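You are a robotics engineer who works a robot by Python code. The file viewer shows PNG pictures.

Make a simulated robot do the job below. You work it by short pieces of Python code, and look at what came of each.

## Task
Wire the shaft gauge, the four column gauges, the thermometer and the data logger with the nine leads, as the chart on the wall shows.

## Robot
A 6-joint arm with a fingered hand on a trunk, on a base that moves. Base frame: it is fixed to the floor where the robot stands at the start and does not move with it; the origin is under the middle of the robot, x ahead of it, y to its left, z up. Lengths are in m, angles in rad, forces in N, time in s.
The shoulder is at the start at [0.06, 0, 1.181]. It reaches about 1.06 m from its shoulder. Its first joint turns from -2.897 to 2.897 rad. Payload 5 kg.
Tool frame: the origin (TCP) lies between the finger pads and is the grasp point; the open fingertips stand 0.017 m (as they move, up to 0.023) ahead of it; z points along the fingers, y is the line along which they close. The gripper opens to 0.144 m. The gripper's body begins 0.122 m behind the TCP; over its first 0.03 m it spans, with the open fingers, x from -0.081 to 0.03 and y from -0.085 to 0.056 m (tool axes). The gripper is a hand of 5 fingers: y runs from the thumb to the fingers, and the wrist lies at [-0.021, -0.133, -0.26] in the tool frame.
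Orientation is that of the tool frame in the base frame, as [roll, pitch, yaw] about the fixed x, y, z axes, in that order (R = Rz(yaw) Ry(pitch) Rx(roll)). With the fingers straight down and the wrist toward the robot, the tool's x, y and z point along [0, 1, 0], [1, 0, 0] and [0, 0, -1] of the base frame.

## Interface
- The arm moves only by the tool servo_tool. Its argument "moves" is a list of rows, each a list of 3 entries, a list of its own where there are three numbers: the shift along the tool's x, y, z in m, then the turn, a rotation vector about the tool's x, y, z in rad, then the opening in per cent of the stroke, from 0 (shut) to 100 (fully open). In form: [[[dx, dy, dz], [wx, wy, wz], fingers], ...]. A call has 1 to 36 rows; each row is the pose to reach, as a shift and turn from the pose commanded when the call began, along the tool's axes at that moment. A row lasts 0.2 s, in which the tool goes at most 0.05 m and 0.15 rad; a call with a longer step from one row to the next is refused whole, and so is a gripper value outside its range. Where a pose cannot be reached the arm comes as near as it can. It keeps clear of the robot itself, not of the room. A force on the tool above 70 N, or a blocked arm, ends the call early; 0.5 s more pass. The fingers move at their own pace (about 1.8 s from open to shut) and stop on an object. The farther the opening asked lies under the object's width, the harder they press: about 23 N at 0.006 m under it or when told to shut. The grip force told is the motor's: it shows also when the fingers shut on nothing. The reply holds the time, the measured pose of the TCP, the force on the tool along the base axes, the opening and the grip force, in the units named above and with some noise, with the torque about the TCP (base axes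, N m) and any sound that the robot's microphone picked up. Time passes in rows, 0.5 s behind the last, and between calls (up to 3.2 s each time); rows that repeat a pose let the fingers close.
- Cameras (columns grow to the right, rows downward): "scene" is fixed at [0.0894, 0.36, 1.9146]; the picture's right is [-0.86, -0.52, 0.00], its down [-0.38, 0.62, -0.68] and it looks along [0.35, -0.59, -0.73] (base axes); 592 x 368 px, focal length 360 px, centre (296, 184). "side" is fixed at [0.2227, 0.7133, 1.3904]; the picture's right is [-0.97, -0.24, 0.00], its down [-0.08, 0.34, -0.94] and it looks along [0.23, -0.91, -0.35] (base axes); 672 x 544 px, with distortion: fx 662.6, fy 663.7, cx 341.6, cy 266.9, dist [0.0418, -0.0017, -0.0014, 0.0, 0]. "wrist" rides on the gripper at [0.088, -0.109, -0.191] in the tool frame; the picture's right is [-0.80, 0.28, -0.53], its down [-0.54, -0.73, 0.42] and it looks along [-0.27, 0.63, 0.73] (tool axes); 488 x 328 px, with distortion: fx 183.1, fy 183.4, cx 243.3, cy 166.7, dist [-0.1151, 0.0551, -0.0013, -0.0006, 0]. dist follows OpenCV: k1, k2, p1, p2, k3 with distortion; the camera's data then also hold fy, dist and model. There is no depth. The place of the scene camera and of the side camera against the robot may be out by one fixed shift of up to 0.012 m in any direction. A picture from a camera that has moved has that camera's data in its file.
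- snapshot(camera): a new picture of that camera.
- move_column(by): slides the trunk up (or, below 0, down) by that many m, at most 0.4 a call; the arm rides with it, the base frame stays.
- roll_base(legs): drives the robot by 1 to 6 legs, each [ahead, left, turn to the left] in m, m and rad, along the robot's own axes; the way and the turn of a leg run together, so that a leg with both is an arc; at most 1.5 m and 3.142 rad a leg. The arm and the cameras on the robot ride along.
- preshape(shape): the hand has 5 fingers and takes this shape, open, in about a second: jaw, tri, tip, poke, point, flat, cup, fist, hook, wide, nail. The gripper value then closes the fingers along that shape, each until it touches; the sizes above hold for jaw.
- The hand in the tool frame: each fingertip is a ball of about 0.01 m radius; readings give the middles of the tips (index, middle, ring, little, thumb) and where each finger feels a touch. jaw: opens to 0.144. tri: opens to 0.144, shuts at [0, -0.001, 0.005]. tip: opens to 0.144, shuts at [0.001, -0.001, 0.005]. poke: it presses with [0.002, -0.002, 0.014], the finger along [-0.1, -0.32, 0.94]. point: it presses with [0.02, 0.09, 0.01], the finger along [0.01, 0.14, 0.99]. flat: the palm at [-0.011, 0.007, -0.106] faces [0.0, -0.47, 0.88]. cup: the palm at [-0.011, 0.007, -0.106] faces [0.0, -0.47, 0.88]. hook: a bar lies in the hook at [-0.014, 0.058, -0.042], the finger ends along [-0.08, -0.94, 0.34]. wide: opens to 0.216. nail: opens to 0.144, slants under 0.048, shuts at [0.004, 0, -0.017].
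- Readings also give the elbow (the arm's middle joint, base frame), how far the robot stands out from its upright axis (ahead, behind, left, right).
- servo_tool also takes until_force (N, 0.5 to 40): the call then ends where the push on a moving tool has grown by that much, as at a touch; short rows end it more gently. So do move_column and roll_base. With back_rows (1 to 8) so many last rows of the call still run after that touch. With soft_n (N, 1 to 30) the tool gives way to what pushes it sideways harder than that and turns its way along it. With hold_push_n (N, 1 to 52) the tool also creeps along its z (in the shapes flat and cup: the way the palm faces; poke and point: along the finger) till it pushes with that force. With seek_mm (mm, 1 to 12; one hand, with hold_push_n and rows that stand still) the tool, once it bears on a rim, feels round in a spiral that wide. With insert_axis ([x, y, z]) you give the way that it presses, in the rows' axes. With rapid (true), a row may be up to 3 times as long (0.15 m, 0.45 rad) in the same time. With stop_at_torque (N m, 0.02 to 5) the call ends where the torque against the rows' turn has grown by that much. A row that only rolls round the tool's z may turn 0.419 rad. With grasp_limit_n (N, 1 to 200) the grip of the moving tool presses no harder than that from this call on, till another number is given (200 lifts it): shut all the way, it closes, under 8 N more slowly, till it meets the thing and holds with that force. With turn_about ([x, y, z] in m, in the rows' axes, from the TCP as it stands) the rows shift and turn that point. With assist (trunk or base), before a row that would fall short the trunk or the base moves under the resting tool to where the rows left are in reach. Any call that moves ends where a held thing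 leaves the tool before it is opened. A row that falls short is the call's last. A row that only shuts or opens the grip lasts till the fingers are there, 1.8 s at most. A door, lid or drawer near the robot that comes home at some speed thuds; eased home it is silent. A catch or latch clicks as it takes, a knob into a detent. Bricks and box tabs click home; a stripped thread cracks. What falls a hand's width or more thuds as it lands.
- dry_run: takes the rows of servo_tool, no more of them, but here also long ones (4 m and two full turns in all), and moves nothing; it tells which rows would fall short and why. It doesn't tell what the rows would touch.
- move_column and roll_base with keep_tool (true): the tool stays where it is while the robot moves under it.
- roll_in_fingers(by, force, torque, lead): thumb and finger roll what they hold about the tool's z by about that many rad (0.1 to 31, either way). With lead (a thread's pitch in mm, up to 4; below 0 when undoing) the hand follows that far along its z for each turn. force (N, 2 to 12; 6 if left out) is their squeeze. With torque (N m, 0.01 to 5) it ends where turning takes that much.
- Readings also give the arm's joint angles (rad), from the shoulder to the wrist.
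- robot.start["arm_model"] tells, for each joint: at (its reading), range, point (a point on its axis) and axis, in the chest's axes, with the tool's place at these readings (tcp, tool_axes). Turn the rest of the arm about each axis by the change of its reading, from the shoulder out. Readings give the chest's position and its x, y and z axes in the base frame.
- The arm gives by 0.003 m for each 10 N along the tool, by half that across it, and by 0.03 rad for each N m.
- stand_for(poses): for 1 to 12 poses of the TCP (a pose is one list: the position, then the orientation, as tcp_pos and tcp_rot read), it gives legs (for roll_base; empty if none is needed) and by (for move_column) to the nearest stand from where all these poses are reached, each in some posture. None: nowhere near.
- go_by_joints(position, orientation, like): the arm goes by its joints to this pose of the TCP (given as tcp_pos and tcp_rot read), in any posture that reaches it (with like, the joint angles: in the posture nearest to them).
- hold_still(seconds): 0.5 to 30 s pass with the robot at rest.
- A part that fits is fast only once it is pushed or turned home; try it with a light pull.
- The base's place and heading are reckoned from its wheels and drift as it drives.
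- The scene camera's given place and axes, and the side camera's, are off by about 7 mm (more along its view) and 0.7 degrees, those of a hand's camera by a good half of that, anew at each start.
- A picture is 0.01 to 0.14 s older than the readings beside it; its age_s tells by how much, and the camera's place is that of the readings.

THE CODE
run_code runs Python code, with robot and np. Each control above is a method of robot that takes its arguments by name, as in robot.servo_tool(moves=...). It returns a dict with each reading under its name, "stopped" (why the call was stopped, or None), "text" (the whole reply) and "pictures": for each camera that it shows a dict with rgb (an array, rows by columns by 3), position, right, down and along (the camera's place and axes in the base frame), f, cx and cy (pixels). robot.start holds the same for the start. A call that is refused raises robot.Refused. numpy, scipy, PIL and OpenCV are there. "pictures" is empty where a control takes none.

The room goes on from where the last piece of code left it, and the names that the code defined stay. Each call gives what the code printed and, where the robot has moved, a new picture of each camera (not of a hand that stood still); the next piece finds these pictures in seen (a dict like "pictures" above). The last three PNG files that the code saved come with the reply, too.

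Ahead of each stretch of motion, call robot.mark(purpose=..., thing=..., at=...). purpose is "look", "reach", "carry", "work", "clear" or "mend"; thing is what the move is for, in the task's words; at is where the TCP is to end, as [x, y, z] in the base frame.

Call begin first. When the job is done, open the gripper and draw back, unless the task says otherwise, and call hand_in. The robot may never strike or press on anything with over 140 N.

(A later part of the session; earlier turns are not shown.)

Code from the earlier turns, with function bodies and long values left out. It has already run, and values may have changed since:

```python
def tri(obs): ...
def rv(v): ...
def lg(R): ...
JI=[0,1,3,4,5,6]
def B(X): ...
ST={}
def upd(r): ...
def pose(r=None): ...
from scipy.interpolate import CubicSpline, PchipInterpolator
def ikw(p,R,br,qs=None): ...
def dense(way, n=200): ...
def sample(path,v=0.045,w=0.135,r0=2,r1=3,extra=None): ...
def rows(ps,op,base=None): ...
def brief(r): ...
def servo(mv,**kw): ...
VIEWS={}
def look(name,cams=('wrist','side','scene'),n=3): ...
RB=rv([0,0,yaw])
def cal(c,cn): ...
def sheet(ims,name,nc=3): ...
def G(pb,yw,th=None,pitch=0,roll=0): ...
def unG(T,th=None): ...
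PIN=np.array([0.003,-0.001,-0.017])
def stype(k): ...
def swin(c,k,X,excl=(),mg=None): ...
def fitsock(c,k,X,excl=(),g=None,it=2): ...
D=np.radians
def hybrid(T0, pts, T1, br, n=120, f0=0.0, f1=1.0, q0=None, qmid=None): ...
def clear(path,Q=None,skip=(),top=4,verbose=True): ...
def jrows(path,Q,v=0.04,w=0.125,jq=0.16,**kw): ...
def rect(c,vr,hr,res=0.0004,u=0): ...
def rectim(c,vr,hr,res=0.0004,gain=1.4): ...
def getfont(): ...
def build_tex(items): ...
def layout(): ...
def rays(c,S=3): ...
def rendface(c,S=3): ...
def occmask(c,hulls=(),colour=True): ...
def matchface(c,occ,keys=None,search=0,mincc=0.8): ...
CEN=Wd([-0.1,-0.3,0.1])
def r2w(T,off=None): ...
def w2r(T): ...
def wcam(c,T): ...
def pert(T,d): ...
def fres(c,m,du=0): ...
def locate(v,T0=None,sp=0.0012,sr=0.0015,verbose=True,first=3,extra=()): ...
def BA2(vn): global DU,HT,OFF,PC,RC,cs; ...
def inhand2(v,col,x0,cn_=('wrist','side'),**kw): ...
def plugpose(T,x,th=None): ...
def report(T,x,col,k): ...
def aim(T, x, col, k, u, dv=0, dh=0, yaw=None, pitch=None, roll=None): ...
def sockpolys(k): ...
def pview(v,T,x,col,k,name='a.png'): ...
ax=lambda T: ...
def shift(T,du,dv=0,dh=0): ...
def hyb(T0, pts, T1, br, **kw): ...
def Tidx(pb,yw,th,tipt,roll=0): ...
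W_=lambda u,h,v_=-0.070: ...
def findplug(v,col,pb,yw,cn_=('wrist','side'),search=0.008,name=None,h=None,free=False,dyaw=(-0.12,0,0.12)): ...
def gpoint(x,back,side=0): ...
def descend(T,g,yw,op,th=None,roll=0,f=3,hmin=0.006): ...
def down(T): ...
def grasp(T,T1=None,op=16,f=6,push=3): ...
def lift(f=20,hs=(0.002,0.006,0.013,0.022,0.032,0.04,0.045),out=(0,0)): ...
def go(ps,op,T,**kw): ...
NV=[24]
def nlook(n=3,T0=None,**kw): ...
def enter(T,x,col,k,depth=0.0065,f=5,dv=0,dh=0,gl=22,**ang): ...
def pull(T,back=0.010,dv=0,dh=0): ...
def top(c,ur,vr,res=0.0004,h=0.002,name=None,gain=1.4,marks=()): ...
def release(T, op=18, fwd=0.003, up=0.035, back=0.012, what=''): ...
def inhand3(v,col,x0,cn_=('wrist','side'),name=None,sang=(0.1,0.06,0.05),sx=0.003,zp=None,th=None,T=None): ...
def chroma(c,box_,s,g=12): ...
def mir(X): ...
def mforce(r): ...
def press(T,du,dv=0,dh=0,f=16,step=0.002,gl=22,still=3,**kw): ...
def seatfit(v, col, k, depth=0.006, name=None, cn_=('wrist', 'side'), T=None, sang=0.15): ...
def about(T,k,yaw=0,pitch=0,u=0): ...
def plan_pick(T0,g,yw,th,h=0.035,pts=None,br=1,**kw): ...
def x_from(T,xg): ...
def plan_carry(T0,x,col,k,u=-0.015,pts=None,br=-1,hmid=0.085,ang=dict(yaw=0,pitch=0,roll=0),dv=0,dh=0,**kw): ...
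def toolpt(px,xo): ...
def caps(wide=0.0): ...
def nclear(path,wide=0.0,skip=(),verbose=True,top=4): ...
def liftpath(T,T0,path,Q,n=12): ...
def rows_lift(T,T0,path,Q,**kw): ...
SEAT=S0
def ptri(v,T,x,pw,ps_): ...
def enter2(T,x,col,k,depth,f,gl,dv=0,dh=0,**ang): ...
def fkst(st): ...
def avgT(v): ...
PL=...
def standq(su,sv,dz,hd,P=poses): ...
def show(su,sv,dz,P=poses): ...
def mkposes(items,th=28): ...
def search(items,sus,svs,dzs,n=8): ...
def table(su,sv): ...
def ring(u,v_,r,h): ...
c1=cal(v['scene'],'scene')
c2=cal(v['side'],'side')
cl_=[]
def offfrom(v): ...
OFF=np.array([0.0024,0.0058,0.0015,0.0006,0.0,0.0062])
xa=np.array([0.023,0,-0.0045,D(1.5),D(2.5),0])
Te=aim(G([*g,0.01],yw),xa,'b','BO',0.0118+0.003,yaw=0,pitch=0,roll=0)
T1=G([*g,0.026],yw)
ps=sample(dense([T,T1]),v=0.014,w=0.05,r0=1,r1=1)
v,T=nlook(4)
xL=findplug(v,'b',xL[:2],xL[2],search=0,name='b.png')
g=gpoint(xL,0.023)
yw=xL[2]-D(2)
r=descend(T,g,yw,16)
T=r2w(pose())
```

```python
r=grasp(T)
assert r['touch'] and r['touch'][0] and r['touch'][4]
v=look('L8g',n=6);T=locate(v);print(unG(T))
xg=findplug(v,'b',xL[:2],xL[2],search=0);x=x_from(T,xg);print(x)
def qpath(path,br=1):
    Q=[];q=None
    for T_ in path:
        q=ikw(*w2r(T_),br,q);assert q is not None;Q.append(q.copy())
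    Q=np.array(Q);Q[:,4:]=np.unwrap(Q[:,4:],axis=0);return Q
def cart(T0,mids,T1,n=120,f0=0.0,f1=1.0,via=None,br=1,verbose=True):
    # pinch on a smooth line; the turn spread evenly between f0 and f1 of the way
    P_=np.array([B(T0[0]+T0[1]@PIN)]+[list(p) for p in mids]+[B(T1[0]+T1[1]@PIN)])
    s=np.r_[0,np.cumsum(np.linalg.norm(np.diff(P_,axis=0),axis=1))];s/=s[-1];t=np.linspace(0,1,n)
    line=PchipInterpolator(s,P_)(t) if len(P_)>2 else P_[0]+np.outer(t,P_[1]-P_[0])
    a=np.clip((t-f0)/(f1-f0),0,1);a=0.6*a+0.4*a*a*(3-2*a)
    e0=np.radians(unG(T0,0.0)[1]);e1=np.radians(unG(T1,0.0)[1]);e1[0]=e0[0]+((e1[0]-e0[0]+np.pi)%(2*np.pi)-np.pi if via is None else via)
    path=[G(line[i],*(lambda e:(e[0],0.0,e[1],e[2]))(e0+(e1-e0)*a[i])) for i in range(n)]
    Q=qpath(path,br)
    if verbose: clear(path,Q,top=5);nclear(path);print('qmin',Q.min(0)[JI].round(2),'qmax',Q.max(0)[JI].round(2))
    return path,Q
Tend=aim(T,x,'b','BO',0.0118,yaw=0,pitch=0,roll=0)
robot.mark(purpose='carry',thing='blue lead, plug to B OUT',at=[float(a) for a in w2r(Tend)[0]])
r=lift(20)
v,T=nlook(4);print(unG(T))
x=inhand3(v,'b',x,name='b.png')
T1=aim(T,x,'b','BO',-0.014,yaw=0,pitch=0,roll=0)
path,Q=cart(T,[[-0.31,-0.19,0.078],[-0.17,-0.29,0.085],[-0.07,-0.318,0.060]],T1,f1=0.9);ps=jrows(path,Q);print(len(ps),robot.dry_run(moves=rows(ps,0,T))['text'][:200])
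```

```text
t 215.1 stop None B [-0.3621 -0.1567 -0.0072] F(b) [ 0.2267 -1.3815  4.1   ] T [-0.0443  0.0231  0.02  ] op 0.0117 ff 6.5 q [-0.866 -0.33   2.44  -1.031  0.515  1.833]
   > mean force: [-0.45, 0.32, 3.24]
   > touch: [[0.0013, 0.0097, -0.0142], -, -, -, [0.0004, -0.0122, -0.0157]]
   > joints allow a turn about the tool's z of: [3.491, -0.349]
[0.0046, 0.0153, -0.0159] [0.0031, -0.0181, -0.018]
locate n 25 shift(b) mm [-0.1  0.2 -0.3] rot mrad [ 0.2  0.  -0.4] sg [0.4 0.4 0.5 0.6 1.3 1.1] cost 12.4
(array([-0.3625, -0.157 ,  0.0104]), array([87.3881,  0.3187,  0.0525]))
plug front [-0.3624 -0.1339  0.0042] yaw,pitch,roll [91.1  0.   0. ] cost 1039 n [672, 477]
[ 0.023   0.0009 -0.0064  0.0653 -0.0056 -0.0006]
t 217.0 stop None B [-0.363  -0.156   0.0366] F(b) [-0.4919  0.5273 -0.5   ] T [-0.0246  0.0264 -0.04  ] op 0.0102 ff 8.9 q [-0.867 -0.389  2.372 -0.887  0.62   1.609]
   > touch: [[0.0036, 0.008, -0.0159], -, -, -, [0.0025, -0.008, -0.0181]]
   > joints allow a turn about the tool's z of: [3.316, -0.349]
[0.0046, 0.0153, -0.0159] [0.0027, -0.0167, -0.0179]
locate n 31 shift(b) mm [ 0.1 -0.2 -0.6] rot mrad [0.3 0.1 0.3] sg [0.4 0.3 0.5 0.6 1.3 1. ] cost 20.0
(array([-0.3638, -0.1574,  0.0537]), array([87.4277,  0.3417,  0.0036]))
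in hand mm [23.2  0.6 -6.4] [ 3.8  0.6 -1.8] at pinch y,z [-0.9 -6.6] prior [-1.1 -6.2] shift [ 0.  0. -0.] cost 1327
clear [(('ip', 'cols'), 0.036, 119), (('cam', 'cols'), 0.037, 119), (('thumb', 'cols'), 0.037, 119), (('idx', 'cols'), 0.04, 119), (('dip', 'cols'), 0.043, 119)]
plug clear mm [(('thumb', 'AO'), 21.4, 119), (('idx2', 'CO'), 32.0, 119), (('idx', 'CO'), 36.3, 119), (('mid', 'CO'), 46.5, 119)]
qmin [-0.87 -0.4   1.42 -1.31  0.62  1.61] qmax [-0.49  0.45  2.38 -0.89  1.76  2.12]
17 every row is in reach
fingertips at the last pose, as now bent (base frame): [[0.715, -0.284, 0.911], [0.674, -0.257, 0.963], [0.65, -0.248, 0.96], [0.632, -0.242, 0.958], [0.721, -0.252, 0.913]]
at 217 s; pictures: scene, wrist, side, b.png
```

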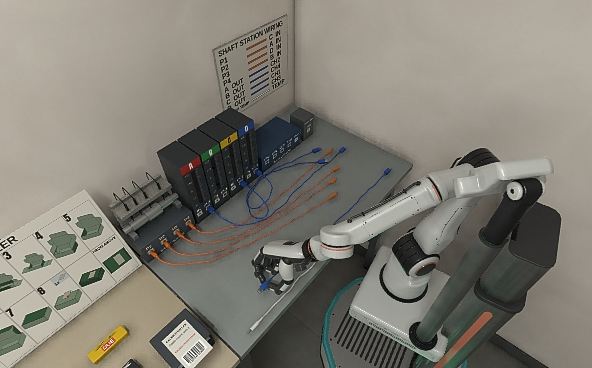

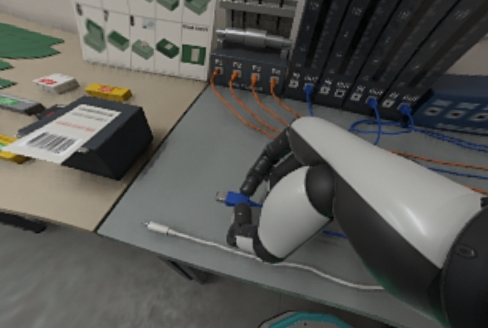

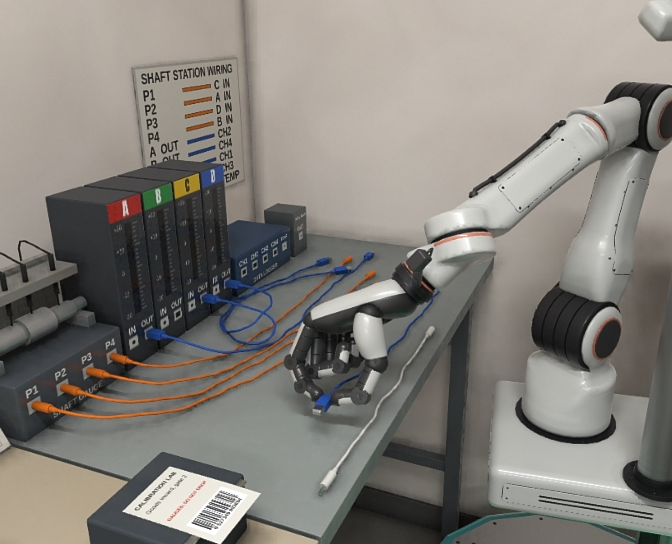

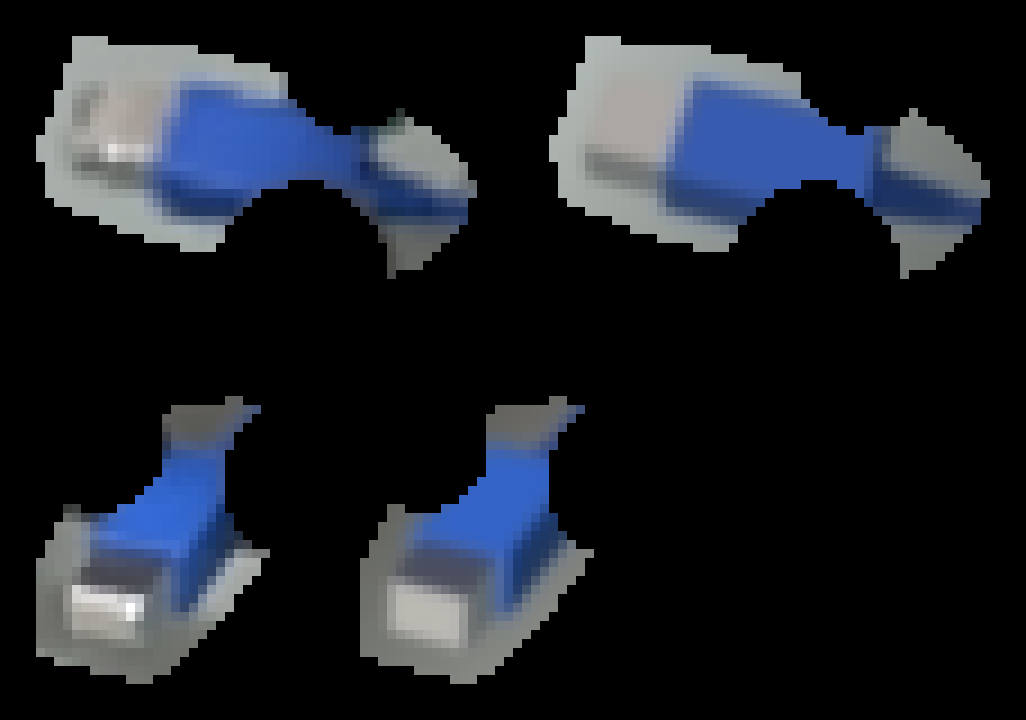

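```python
r=go(ps,0,T,grasp_limit_n=20);print(r['fingertips'][0],r['fingertips'][4])
v,T=nlook(6);print(unG(T))
x1=inhand3(v,'b',x,name='b.png',sang=(0.08,0.05,0.04));report(T,x1,'b','BO');pview(v,T,x1,'b','BO')
```

```text
t 221.4 stop None B [-0.0434 -0.3273  0.0334] F(b) [0.4286 0.4757 0.4   ] T [ 0.0115 -0.0082  0.02  ] op 0.0097 ff 8.6 q [-0.489  0.459  1.41  -1.306  1.735  2.103]
   > touch: [[0.0036, 0.0079, -0.0165], -, -, -, [0.0037, -0.0088, -0.0166]]
   > joints allow a turn about the tool's z of: [1.571, -1.92]
[0.0046, 0.0153, -0.0159] [0.005, -0.0184, -0.0169]
locate n 21 shift(b) mm [-0.2  0.4 -1.2] rot mrad [-0.2  0.7 -1.4] sg [0.1 0.1 0.2 1.1 1.  0.8] cost 8.6
(array([-0.047 , -0.3189,  0.05  ]), array([-3.6778, -0.5825,  1.7193]))
in hand mm [24.1 -0.1 -6.3] [ 1.3 -0.1 -1.7] at pinch y,z [-0.7 -6.2] prior [-0.3 -6.6] shift [ 0.  -0.1  0.3] cost 439
tip-socket mm [-11.3  -1.9  -0.7] yaw,pitch,roll [-2.4 -0.7 -0. ]
at 221 s; pictures: scene, wrist, side, b.png, a.png
```

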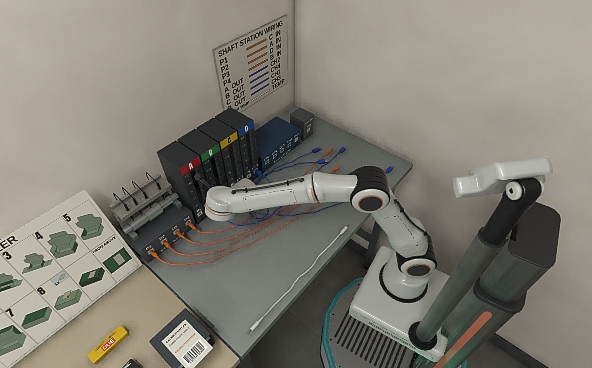

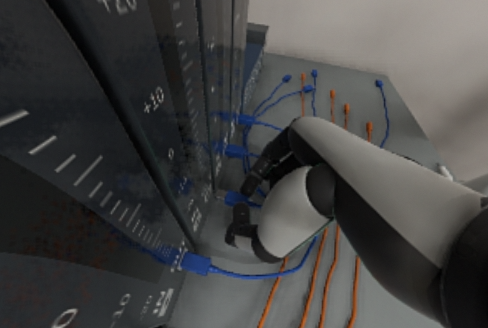

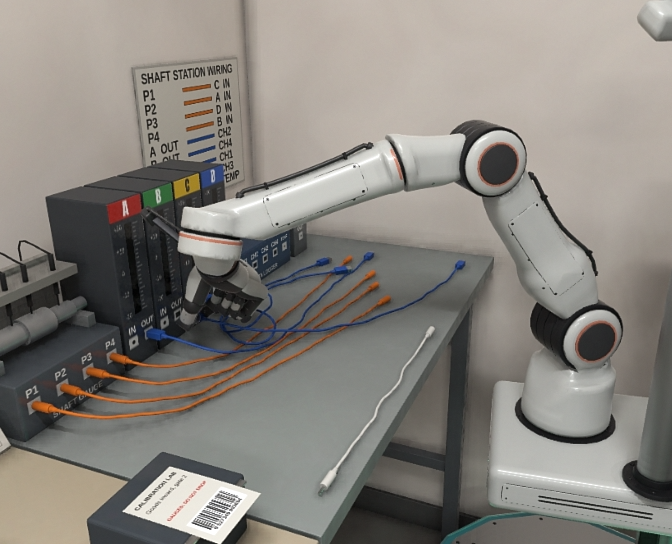

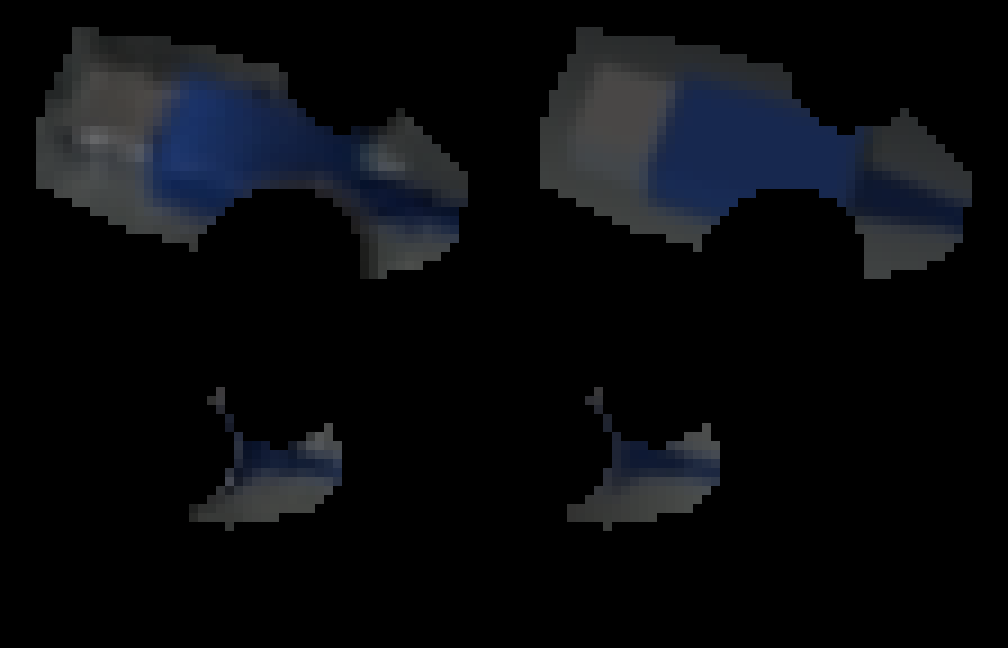

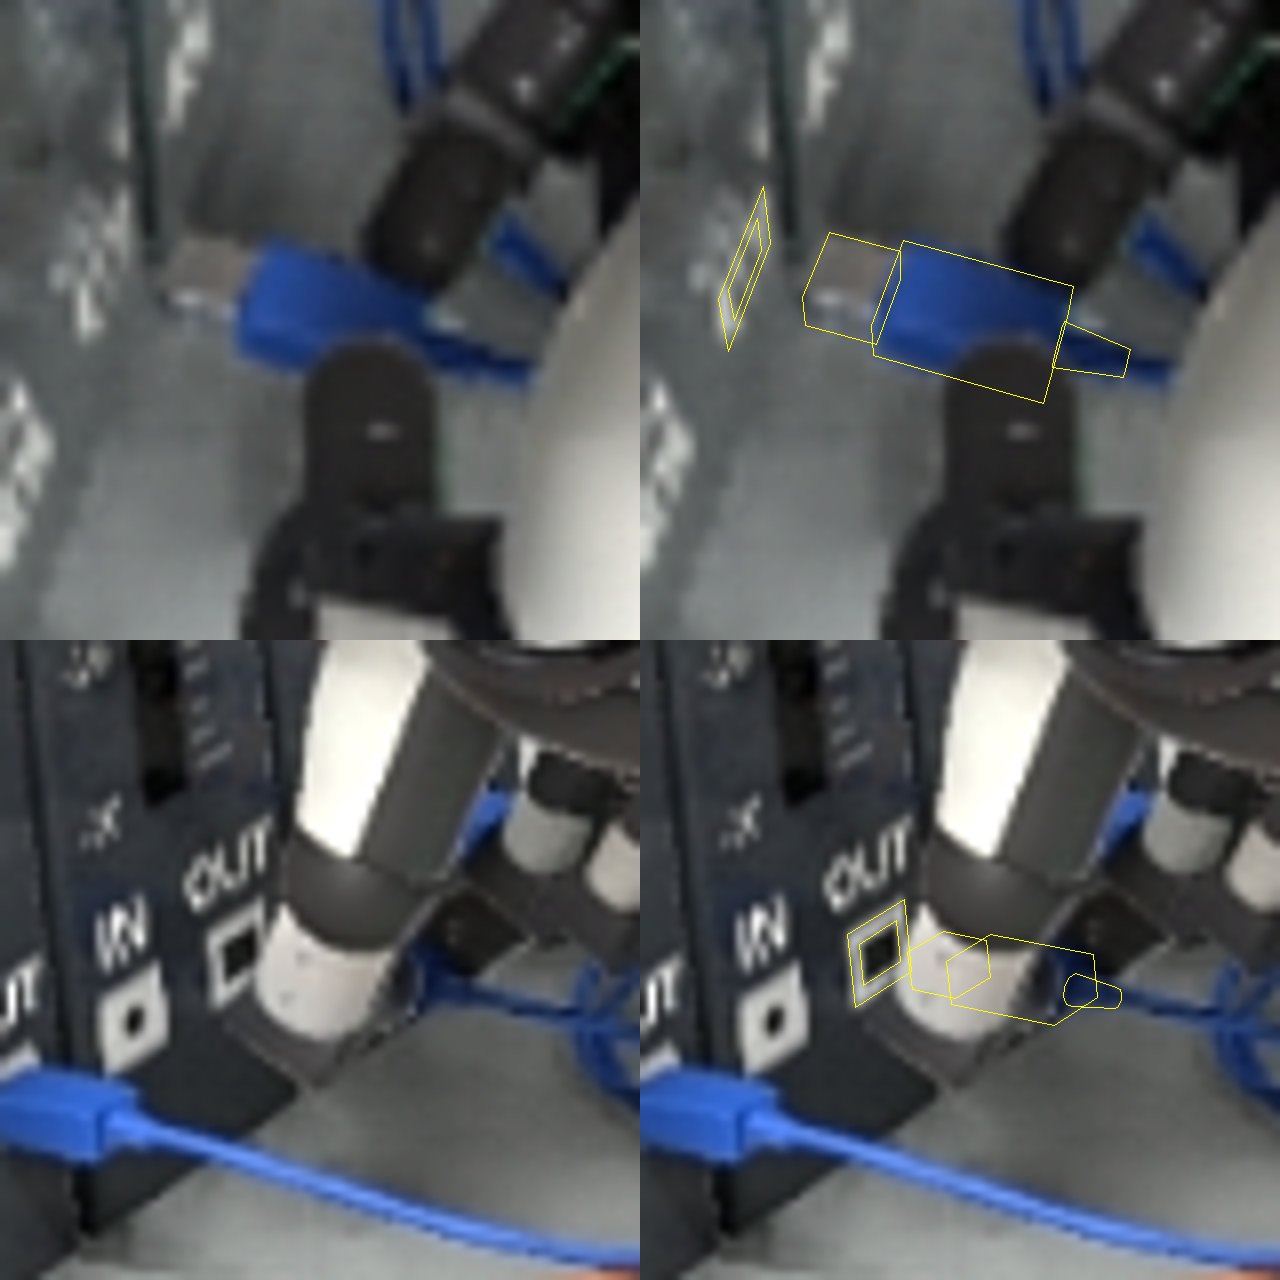

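```python
x=x1.copy();x[2]-=0.0001;x[4]=D(0.3)
Te=aim(T,x,'b','BO',0.0145,yaw=0,pitch=0,roll=0);clear([Te])
r,Tc=enter2(T,x,'b','BO',0.0085,6,20,dv=0.0003,yaw=0,pitch=0,roll=0)
v=look('boc',n=6);T=locate(v,first=1);print(unG(T));report(T,x,'b','BO');print(r['fingertips'][0],r['fingertips'][4])
xs=seatfit(v,'b','BO',0.005,name='b.png')
```

```text
clear [(('thumb', 'cols'), 0.01, 0), (('ip', 'cols'), 0.011, 0), (('idx', 'cols'), 0.011, 0), (('dip', 'cols'), 0.013, 0)]
tip-socket mm [-11.3  -1.9  -0.7] yaw,pitch,roll [-2.4 -0.2 -0. ]
t 223.4 stop stopped in row 6: the force on the tool changed by as much as was asked; the commanded pose now lies on the row's line, as far along as the tool got B [-0.0271 -0.326   0.0337] F(b) [-1.8441 -1.1133 -1.2   ] T [-0.0298 -0.0657 -0.03  ] op 0.0097 ff 15.9 q [-0.473  0.476  1.384 -1.299  1.695  2.08 ]
   > touch: [[0.0027, 0.0065, -0.0127], -, -, -, [0.0031, -0.0084, -0.0172]]
   > joints allow a turn about the tool's z of: [1.745, -1.92]
   > stopped in row 6: the force on the tool changed by as much as was asked; the commanded pose now lies on the row's line, as far along as the tool got
locate n 14 shift(b) mm [-1.6 -0.2 -0.9] rot mrad [-0.5  2.5 -1.8] sg [0.1 0.1 0.4 1.2 1.4 1. ] cost 11.0
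(array([-0.0315, -0.3186,  0.0509]), array([-1.6795, -0.477 ,  1.7414]))
tip-socket mm [ 4.3 -0.3  0.3] yaw,pitch,roll [-0.4 -0.1  0. ]
[0.0051, 0.0145, -0.0164] [0.0036, -0.0165, -0.0181]
seat depth mm 3.8 of 11.8 yaw,pitch [ 0.3 -2.3] shifts [-0.  -0.1  0.  -0.  -0.   0. ] cost 493
at 223 s; pictures: scene, wrist, side, b.png
```

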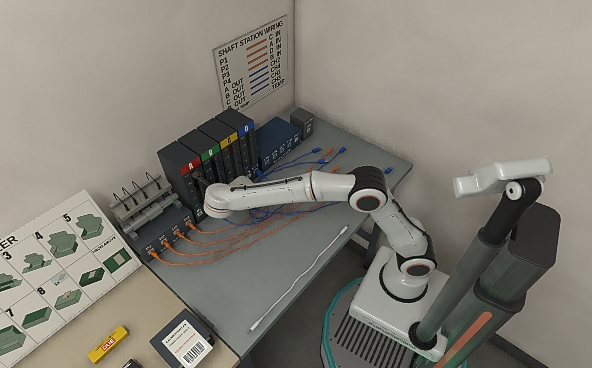

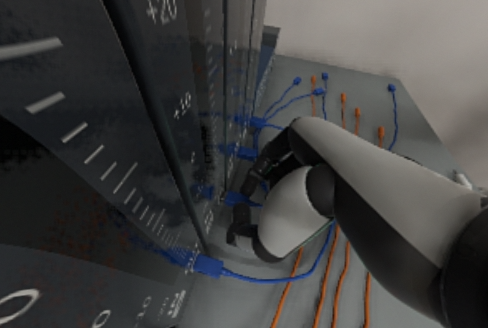

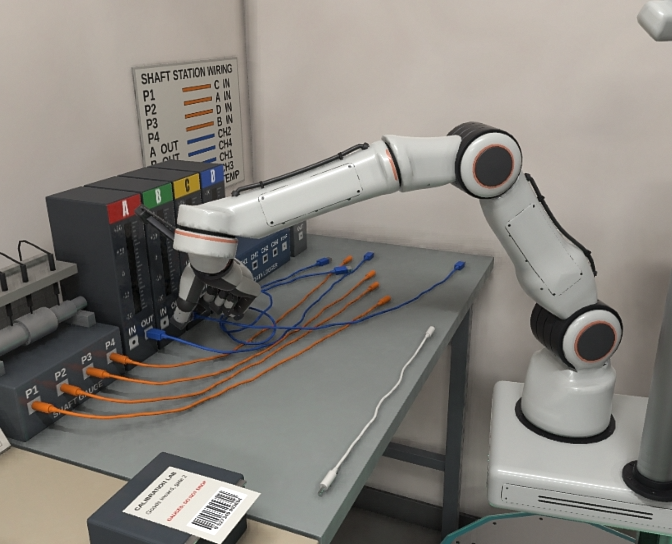

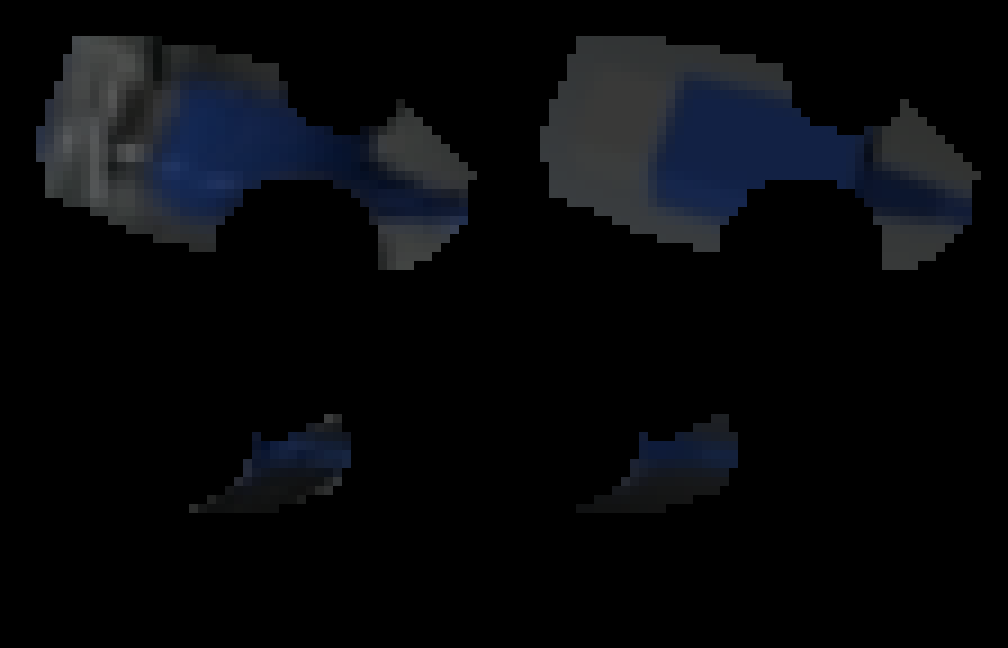

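```python
robot.mark(purpose='work',thing='blue lead plug in B OUT',at=[float(a) for a in w2r(shift(T,0.010))[0]])
r=press(T,0.0145,0.0001,-0.0007,f=18,step=0.003,gl=20,still=2)
Tc=shift(T,0.0145,0.0001,-0.0007)
v=look('bod',n=4);T=locate(v,first=1);print(unG(T));seatfit(v,'b','BO',0.011,name='b.png')
```

```text
t 224.9 stop None B [-0.017  -0.3252  0.0334] F(b) [-13.1392  -1.4464   0.9   ] T [-0.0301 -0.1873 -0.02  ] op 0.0107 ff 20.1 q [-0.463  0.504  1.344 -1.3    1.698  2.065]
   > mean force: [-13.33, 0.09, 1.13]
   > touch: [[0.0004, 0.0079, -0.011], -, -, -, [-0.0001, -0.0075, -0.0148]]
   > joints allow a turn about the tool's z of: [1.745, -1.92]
F mean(b) [-13.2  -2.1   1.1] [0.0034, 0.0149, -0.0161] [0.0013, -0.0171, -0.0187]
locate n 11 shift(b) mm [-0.8 -0.7 -0. ] rot mrad [-0.6  1.5 -2. ] sg [0.1 0.2 0.5 1.3 1.6 1. ] cost 10.9
(array([-0.0214, -0.3186,  0.0509]), array([-1.8265, -0.3921,  1.8336]))
seat depth mm 7.4 of 11.8 yaw,pitch [-0.1 -2.4] shifts [-0.  -0.2  0.1  0.   0.1 -0.1] cost 713
at 225 s; pictures: scene, wrist, side, b.png
```

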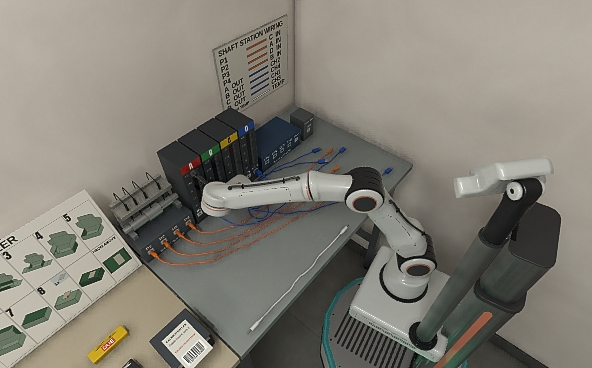

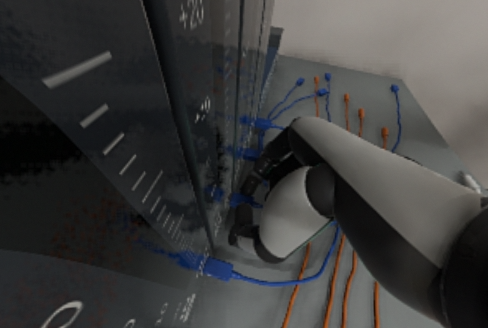

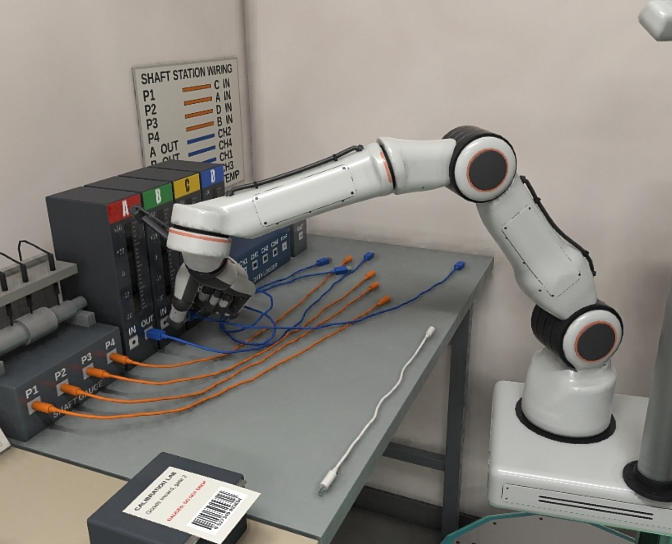

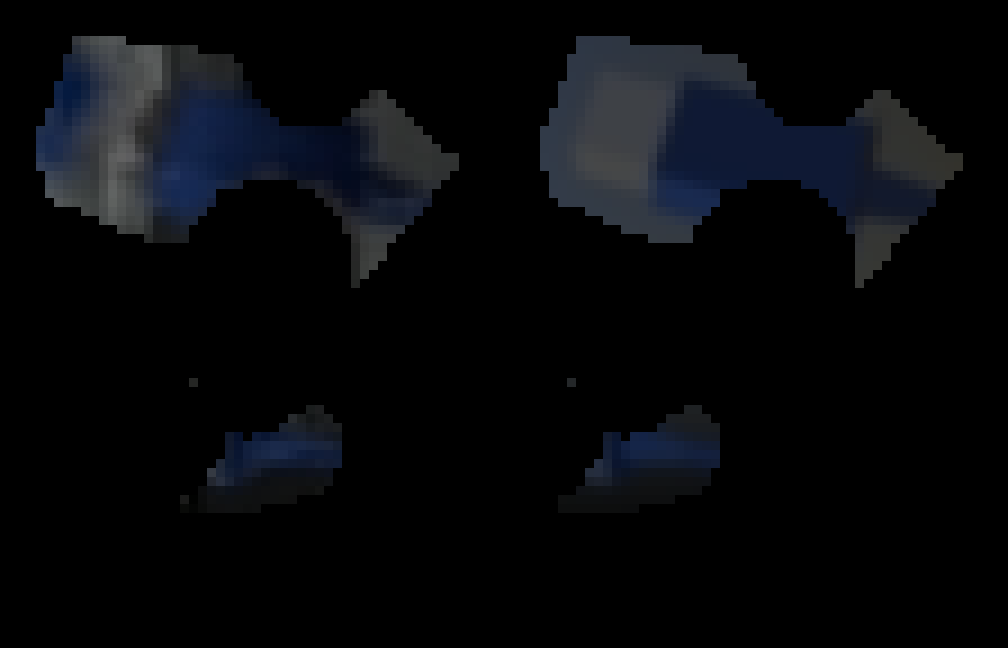

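```python
ps=[shift(Tc,a,-0.0009*b,0.0003*b) for a,b in ((0.0005,1),(0.003,1),(0.0055,1),(0.0065,1))]
r=servo(rows(ps,0,Tc),until_force=7,grasp_limit_n=23);print('F mean(b)',mforce(r).round(1),r['fingertips'][0],r['fingertips'][4]);Tc=ps[-1]
v=look('boe',n=4);T=locate(v,first=1);print(unG(T),unG(Tc));seatfit(v,'b','BO',0.011,name='b.png')
```

```text
t 226.2 stop None B [-0.0129 -0.3254  0.0336] F(b) [-15.4058  -0.6022  -1.    ] T [-0.0119 -0.1742 -0.06  ] op 0.0102 ff 23.3 q [-0.457  0.517  1.321 -1.299  1.7    2.054]
   > touch: [[0.0001, 0.0079, -0.0113], -, -, -, [-0.002, -0.008, -0.0141]]
   > joints allow a turn about the tool's z of: [1.745, -1.92]
   > heard: snap
F mean(b) [-15.4  -0.6  -1. ] [0.0034, 0.0149, -0.0161] [0.0013, -0.0171, -0.0187]
locate n 8 shift(b) mm [-0.7 -0.6  0. ] rot mrad [-1.8  1.2 -0.4] sg [0.2 0.2 0.5 1.9 1.2 1. ] cost 5.9
(array([-0.0159, -0.3187,  0.0516]), array([-1.8414, -0.4132,  1.8626])) (array([-0.0105, -0.3194,  0.0505]), array([-1.6795, -0.477 ,  1.7414]))
seat depth mm 12.0 of 11.8 yaw,pitch [ 1.6 -1.1] shifts [-0.  -0.2  0.1  0.   0.  -0. ] cost 659
at 226 s; pictures: scene, wrist, side, b.png
```

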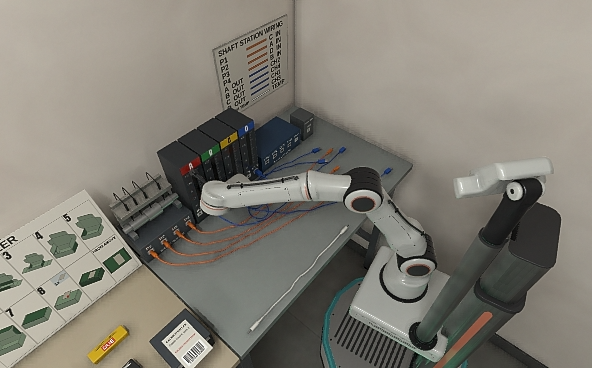

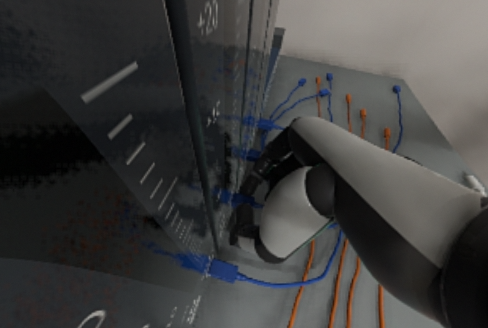

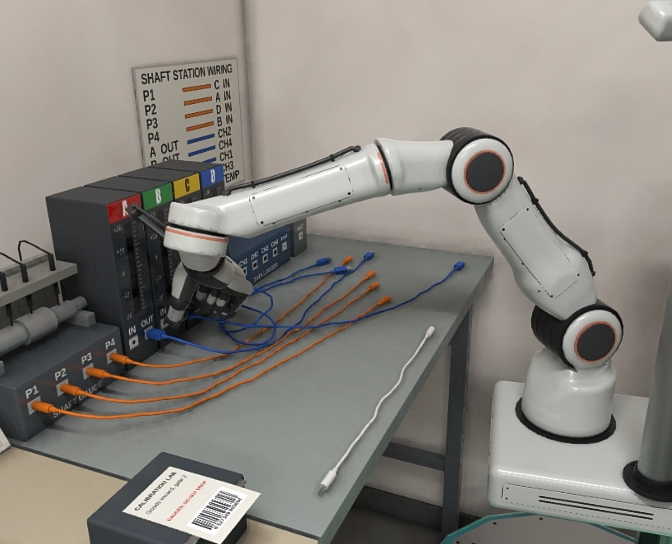

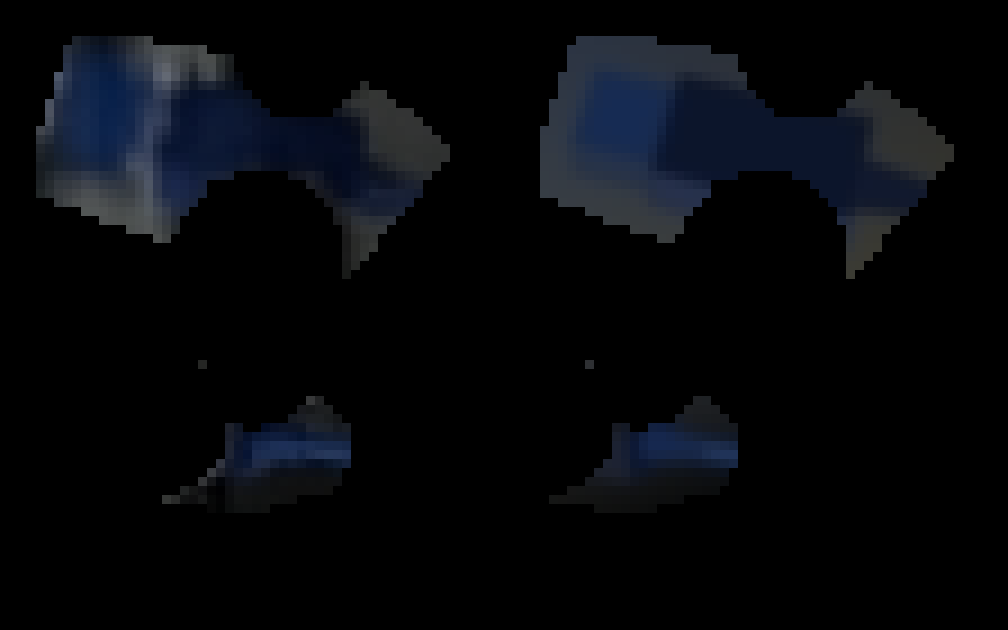

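```python
def release(T,op=18,fwd=0.003,up=0.035,back=0.012,what=''):
    Tc=shift(T,-fwd);Tb=shift(T,-back,0,up)
    robot.mark(purpose='clear',thing=what,at=[float(x) for x in w2r(Tb)[0]])
    ps=[T,T,shift(T,-0.08*back,0,0.14*up),shift(T,-0.33*back,0,0.43*up),shift(T,-0.75*back,0,0.8*up),Tb]
    servo(rows(ps,op,Tc));return r2w(pose())
pull(Tc,0.0115,0);f=mforce(ST)[0];print('pull',f)
assert f>2.5
Tp=r2w(pose());Tb=release(Tp,op=17,fwd=0.002,back=0.018,what='blue lead plug in B OUT');SEAT['BO']='b'
v,Tb=nlook(10)
c2=cal(v['side'],'side');c1=cal(v['scene'],'scene');cw=wcam(v['wrist'],Tb)
sheet([top(c,(-0.45,0.0),(-0.3,-0.95),0.0007,h=0.004,gain=1.4) for c in (c2,c1)],'a.png',1)
top(cw,(-0.45,0.0),(-0.3,-0.95),0.0007,h=0.004,gain=1.6,name='b.png')
```

```text
t 227.5 stop None B [-0.0167 -0.3265  0.0325] F(b) [ 4.2533 -1.8356 -2.4   ] T [ 0.0247  0.0345 -0.06  ] op 0.0089 ff 22.8 q [-0.461  0.501  1.346 -1.299  1.695  2.061]
   > mean force: [5.37, -0.52, -1.38]
   > touch: [[0.0063, 0.0073, -0.0149], -, -, -, [0.0024, -0.0073, -0.0145]]
   > joints allow a turn about the tool's z of: [1.745, -1.92]
pull 5.383340699667835
t 229.1 stop None B [-0.0334 -0.3246  0.0699] F(b) [-0.5759 -0.1958  0.    ] T [-0.0032  0.0197 -0.02  ] op 0.0246 ff 0.1 q [-0.48   0.443  1.344 -1.323  1.77   1.998]
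   > joints allow a turn about the tool's z of: [1.745, -2.094]
locate n 15 shift(b) mm [-0.8 -0.6 -0.5] rot mrad [-0.3  1.7 -1.5] sg [0.1 0.2 0.3 1.2 1.  0.8] cost 6.5
at 229 s; pictures: scene, wrist, side, a.png, b.png
```

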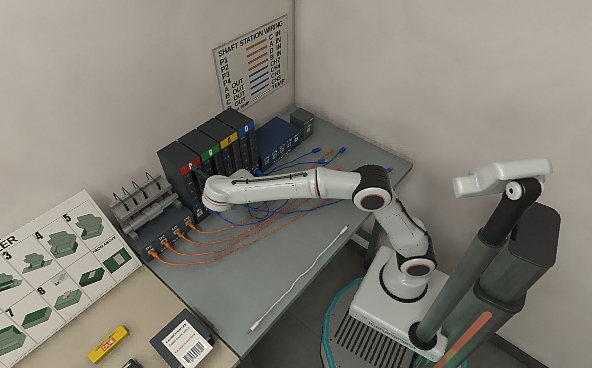

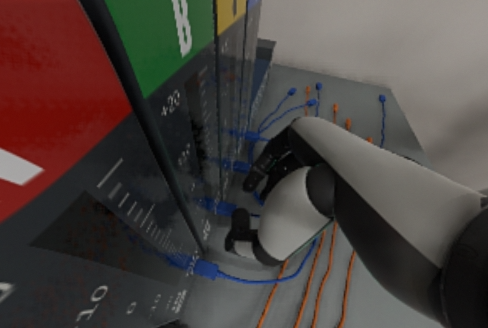

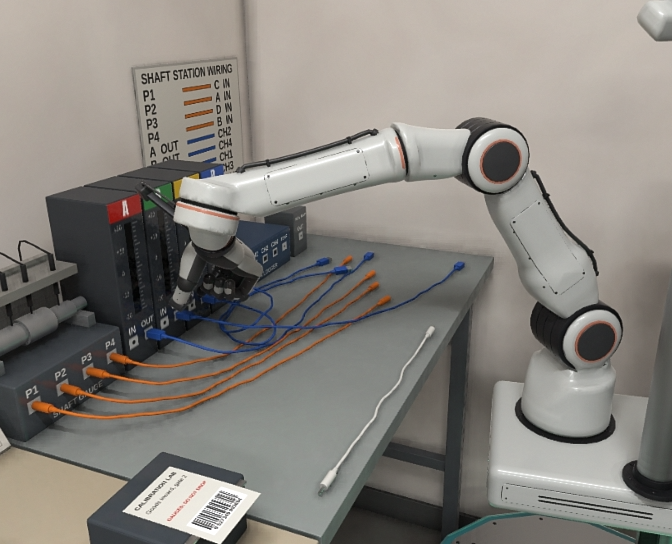

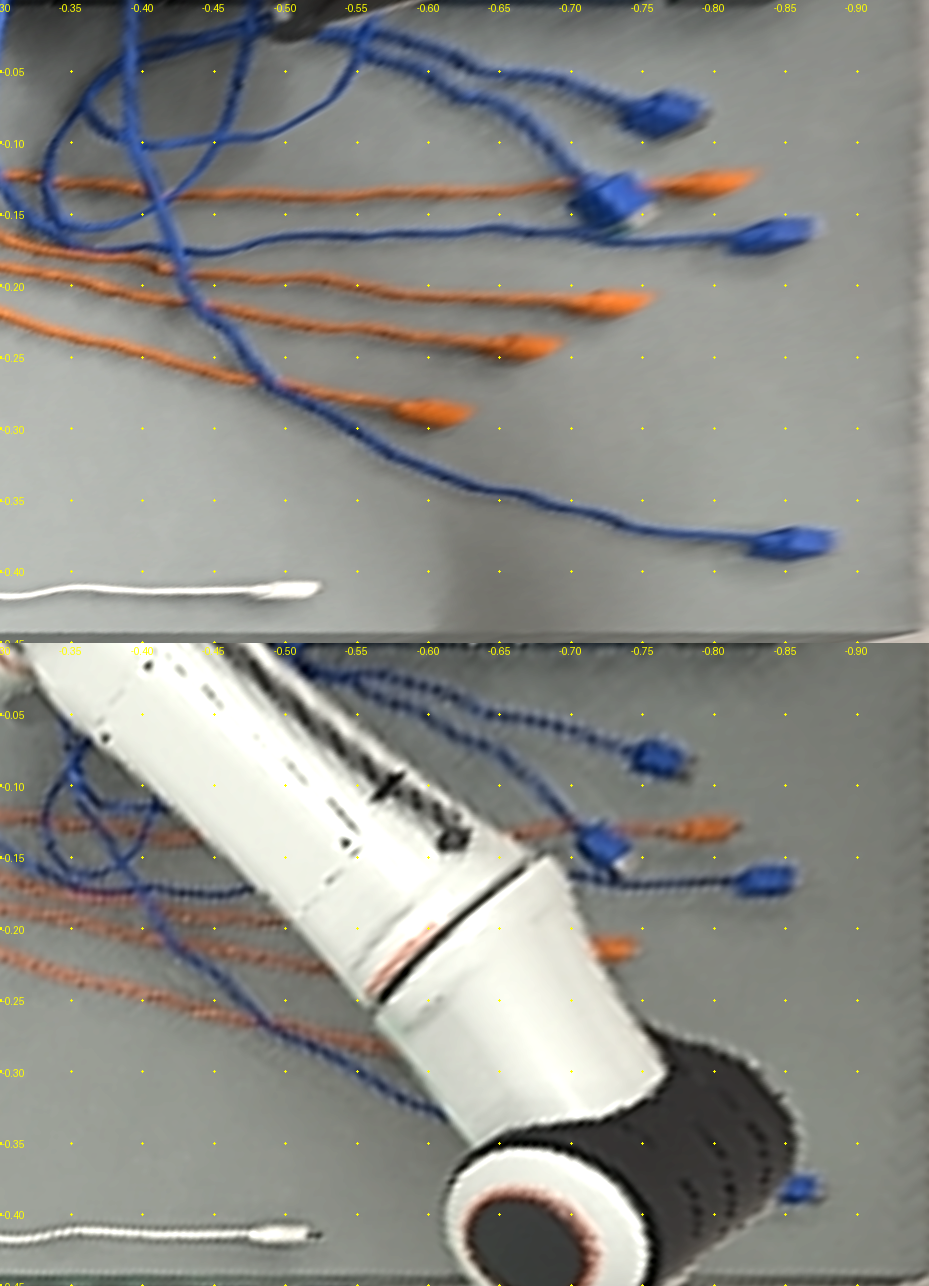

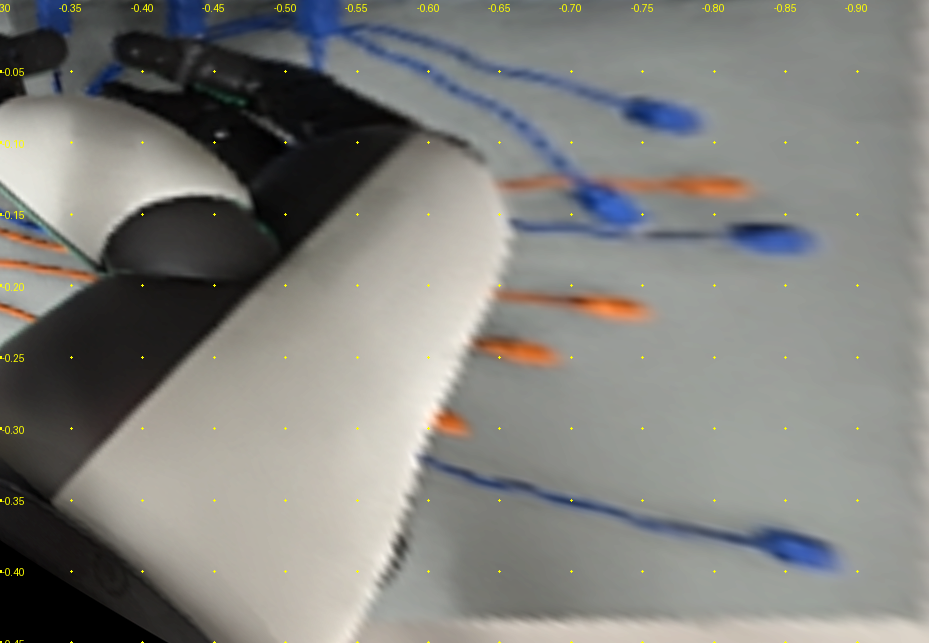

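```python
OFF=OFF+np.r_[RB@[-0.0004,-0.0002,-0.0004],0,0,0]
vm=VIEWS['map1'];XP={}
for k,col in (('R7','o'),('R6','o'),('R5','o'),('R3','o'),('R4','b'),('R1','b'),('R8','b')):
    a_,b_,y_=PL[k];print(k,end=' ');XP[k]=findplug(vm,col,(a_,b_),D(y_),cn_=('scene','side'),search=0.008,dyaw=(0,))
TH=D(28.5);xL=XP['R7'];g=gpoint(xL,0.025);yw=xL[2]-D(3)
T1=G([*g,0.035],yw)
path,Q=cart(Tb,[[-0.11,-0.36,0.10],[-0.23,-0.50,0.095],[g[0]+0.006,g[1]+0.012,0.06]],T1,f0=0.12,f1=0.92);ps=jrows(path,Q);print(len(ps),robot.dry_run(moves=rows(ps,14,Tb))['text'][:300])
print(ikw(*w2r(G([*g,0.01],yw)),1))
```

```text
R7 plug front [-0.2941 -0.6127  0.005 ] yaw,pitch,roll [-104.2    0.     0. ] cost 252 n [159, 262]
R6 plug front [-0.2469 -0.6734  0.005 ] yaw,pitch,roll [-99.8   0.    0. ] cost 262 n [150, 236]
R5 plug front [-0.2159 -0.7353  0.005 ] yaw,pitch,roll [-97.6   0.    0. ] cost 192 n [146, 217]
R3 plug front [-0.1321 -0.8052  0.005 ] yaw,pitch,roll [-95.7   0.    0. ] cost 234 n [138, 202]
R4 plug front [-0.1661 -0.8503  0.0042] yaw,pitch,roll [-88.9   0.    0. ] cost 143 n [163, 238]
R1 plug front [-0.0852 -0.7728  0.0042] yaw,pitch,roll [-106.2    0.     0. ] cost 183 n [173, 287]
R8 plug front [-0.3809 -0.8646  0.0042] yaw,pitch,roll [-90.4   0.    0. ] cost 145 n [168, 242]
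clear [(('thumb', 'cols'), 0.027, 0), (('ip', 'cols'), 0.027, 0), (('idx', 'cols'), 0.028, 0), (('dip', 'cols'), 0.03, 0), (('lit', 'table'), 0.031, 119)]
plug clear mm [(('idx', 'BO'), 29.8, 0), (('thumb', 'BO'), 30.4, 0), (('idx2', 'BO'), 43.0, 0), (('thumb', 'AO'), 43.6, 0)]
qmin [-0.5   0.27  1.35 -1.58  1.75  1.99] qmax [ 0.07  0.44  1.69 -1.14  2.88  2.7 ]
20 every row is in reach
fingertips at the last pose, as now bent (base frame): [[0.414, -0.484, 0.893], [0.456, -0.462, 0.932], [0.473, -0.441, 0.93], [0.482, -0.426, 0.931], [0.457, -0.504, 0.895]]
[ 0.0727  0.3169  0.      1.7181 -1.0517  2.4146  2.7876]
at 229 s; pictures: scene, wrist, side
```

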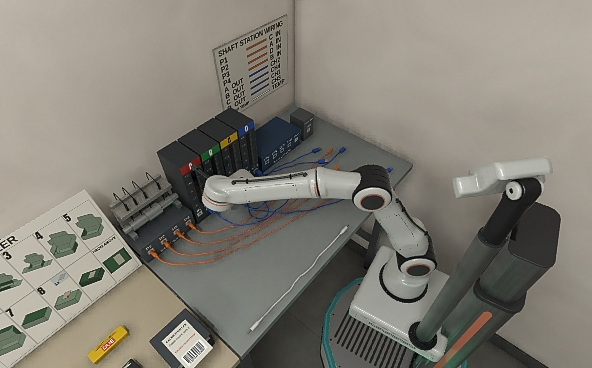

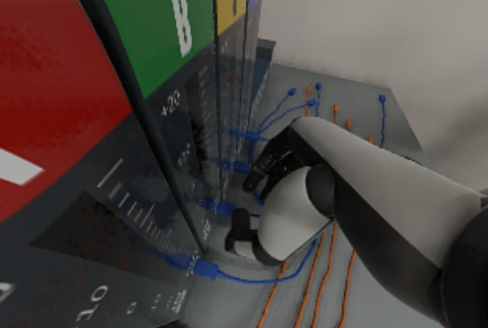

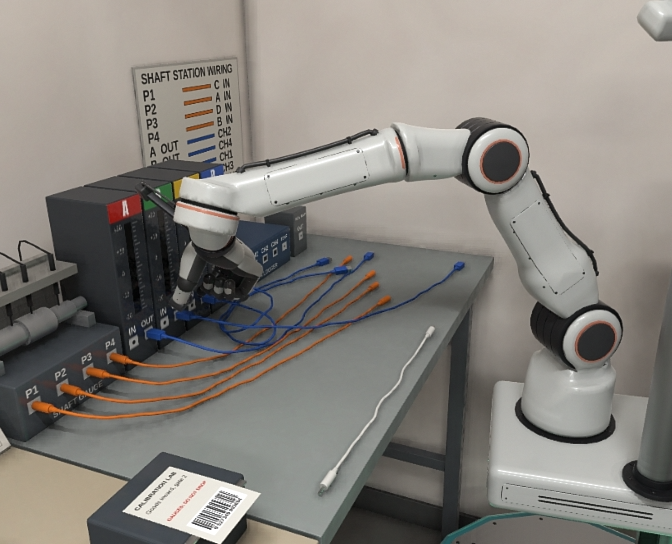

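```python
yw=D(-103);g=gpoint([-0.293,-0.6135,D(-101)],0.025);T1=G([*g,0.032],yw)
path,Q=cart(Tb,[[-0.11,-0.36,0.09],[-0.23,-0.50,0.075],[g[0]+0.006,g[1]+0.012,0.05]],T1,f0=0.12,f1=0.97);ps=jrows(path,Q)
robot.mark(purpose='reach',thing='orange lead from P1, free plug',at=[float(a) for a in w2r(G([*g,0.010],yw))[0]])
r=go(ps,14,Tb)
def plook(n=4):
    NV[0]+=1;v=look('v%d'%NV[0],n=n);v['T']=r2w(avgT(v));return v,v['T']
v,T=plook(6);print(unG(T))
xL=findplug(v,'o',(-0.293,-0.6135),D(-101),cn_=('wrist',),name='b.png')
top(wcam(v['wrist'],T),(-0.42,-0.14),(-0.46,-0.74),0.0004,h=0.003,name='a.png')
```

```text
clear [(('thumb', 'cols'), 0.027, 0), (('ip', 'cols'), 0.027, 0), (('lit', 'table'), 0.028, 119), (('idx', 'cols'), 0.028, 0), (('dip', 'cols'), 0.03, 0)]
plug clear mm [(('idx', 'BO'), 29.8, 0), (('thumb', 'BO'), 30.4, 0), (('idx2', 'BO'), 43.0, 0), (('thumb', 'AO'), 43.6, 0)]
qmin [-0.5   0.27  1.35 -1.43  1.74  1.99] qmax [ 0.05  0.44  1.71 -1.14  2.64  2.68]
t 233.3 stop None B [-0.292  -0.5993  0.012 ] F(b) [-0.626  -0.5081 -0.5   ] T [ 0.0197  0.0032 -0.01  ] op 0.0192 ff 0.0 q [ 0.047  0.291  1.709 -1.133  2.473  2.695]
   > joints allow a turn about the tool's z of: [0.175, -3.142]
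(array([-0.2864, -0.5909,  0.0293]), array([-102.9732,    0.0228,    0.0671]))
plug front [-0.2911 -0.6143  0.005 ] yaw,pitch,roll [-103.4    0.     0. ] cost 189 n [386]
at 233 s; pictures: scene, wrist, side, b.png, a.png
```

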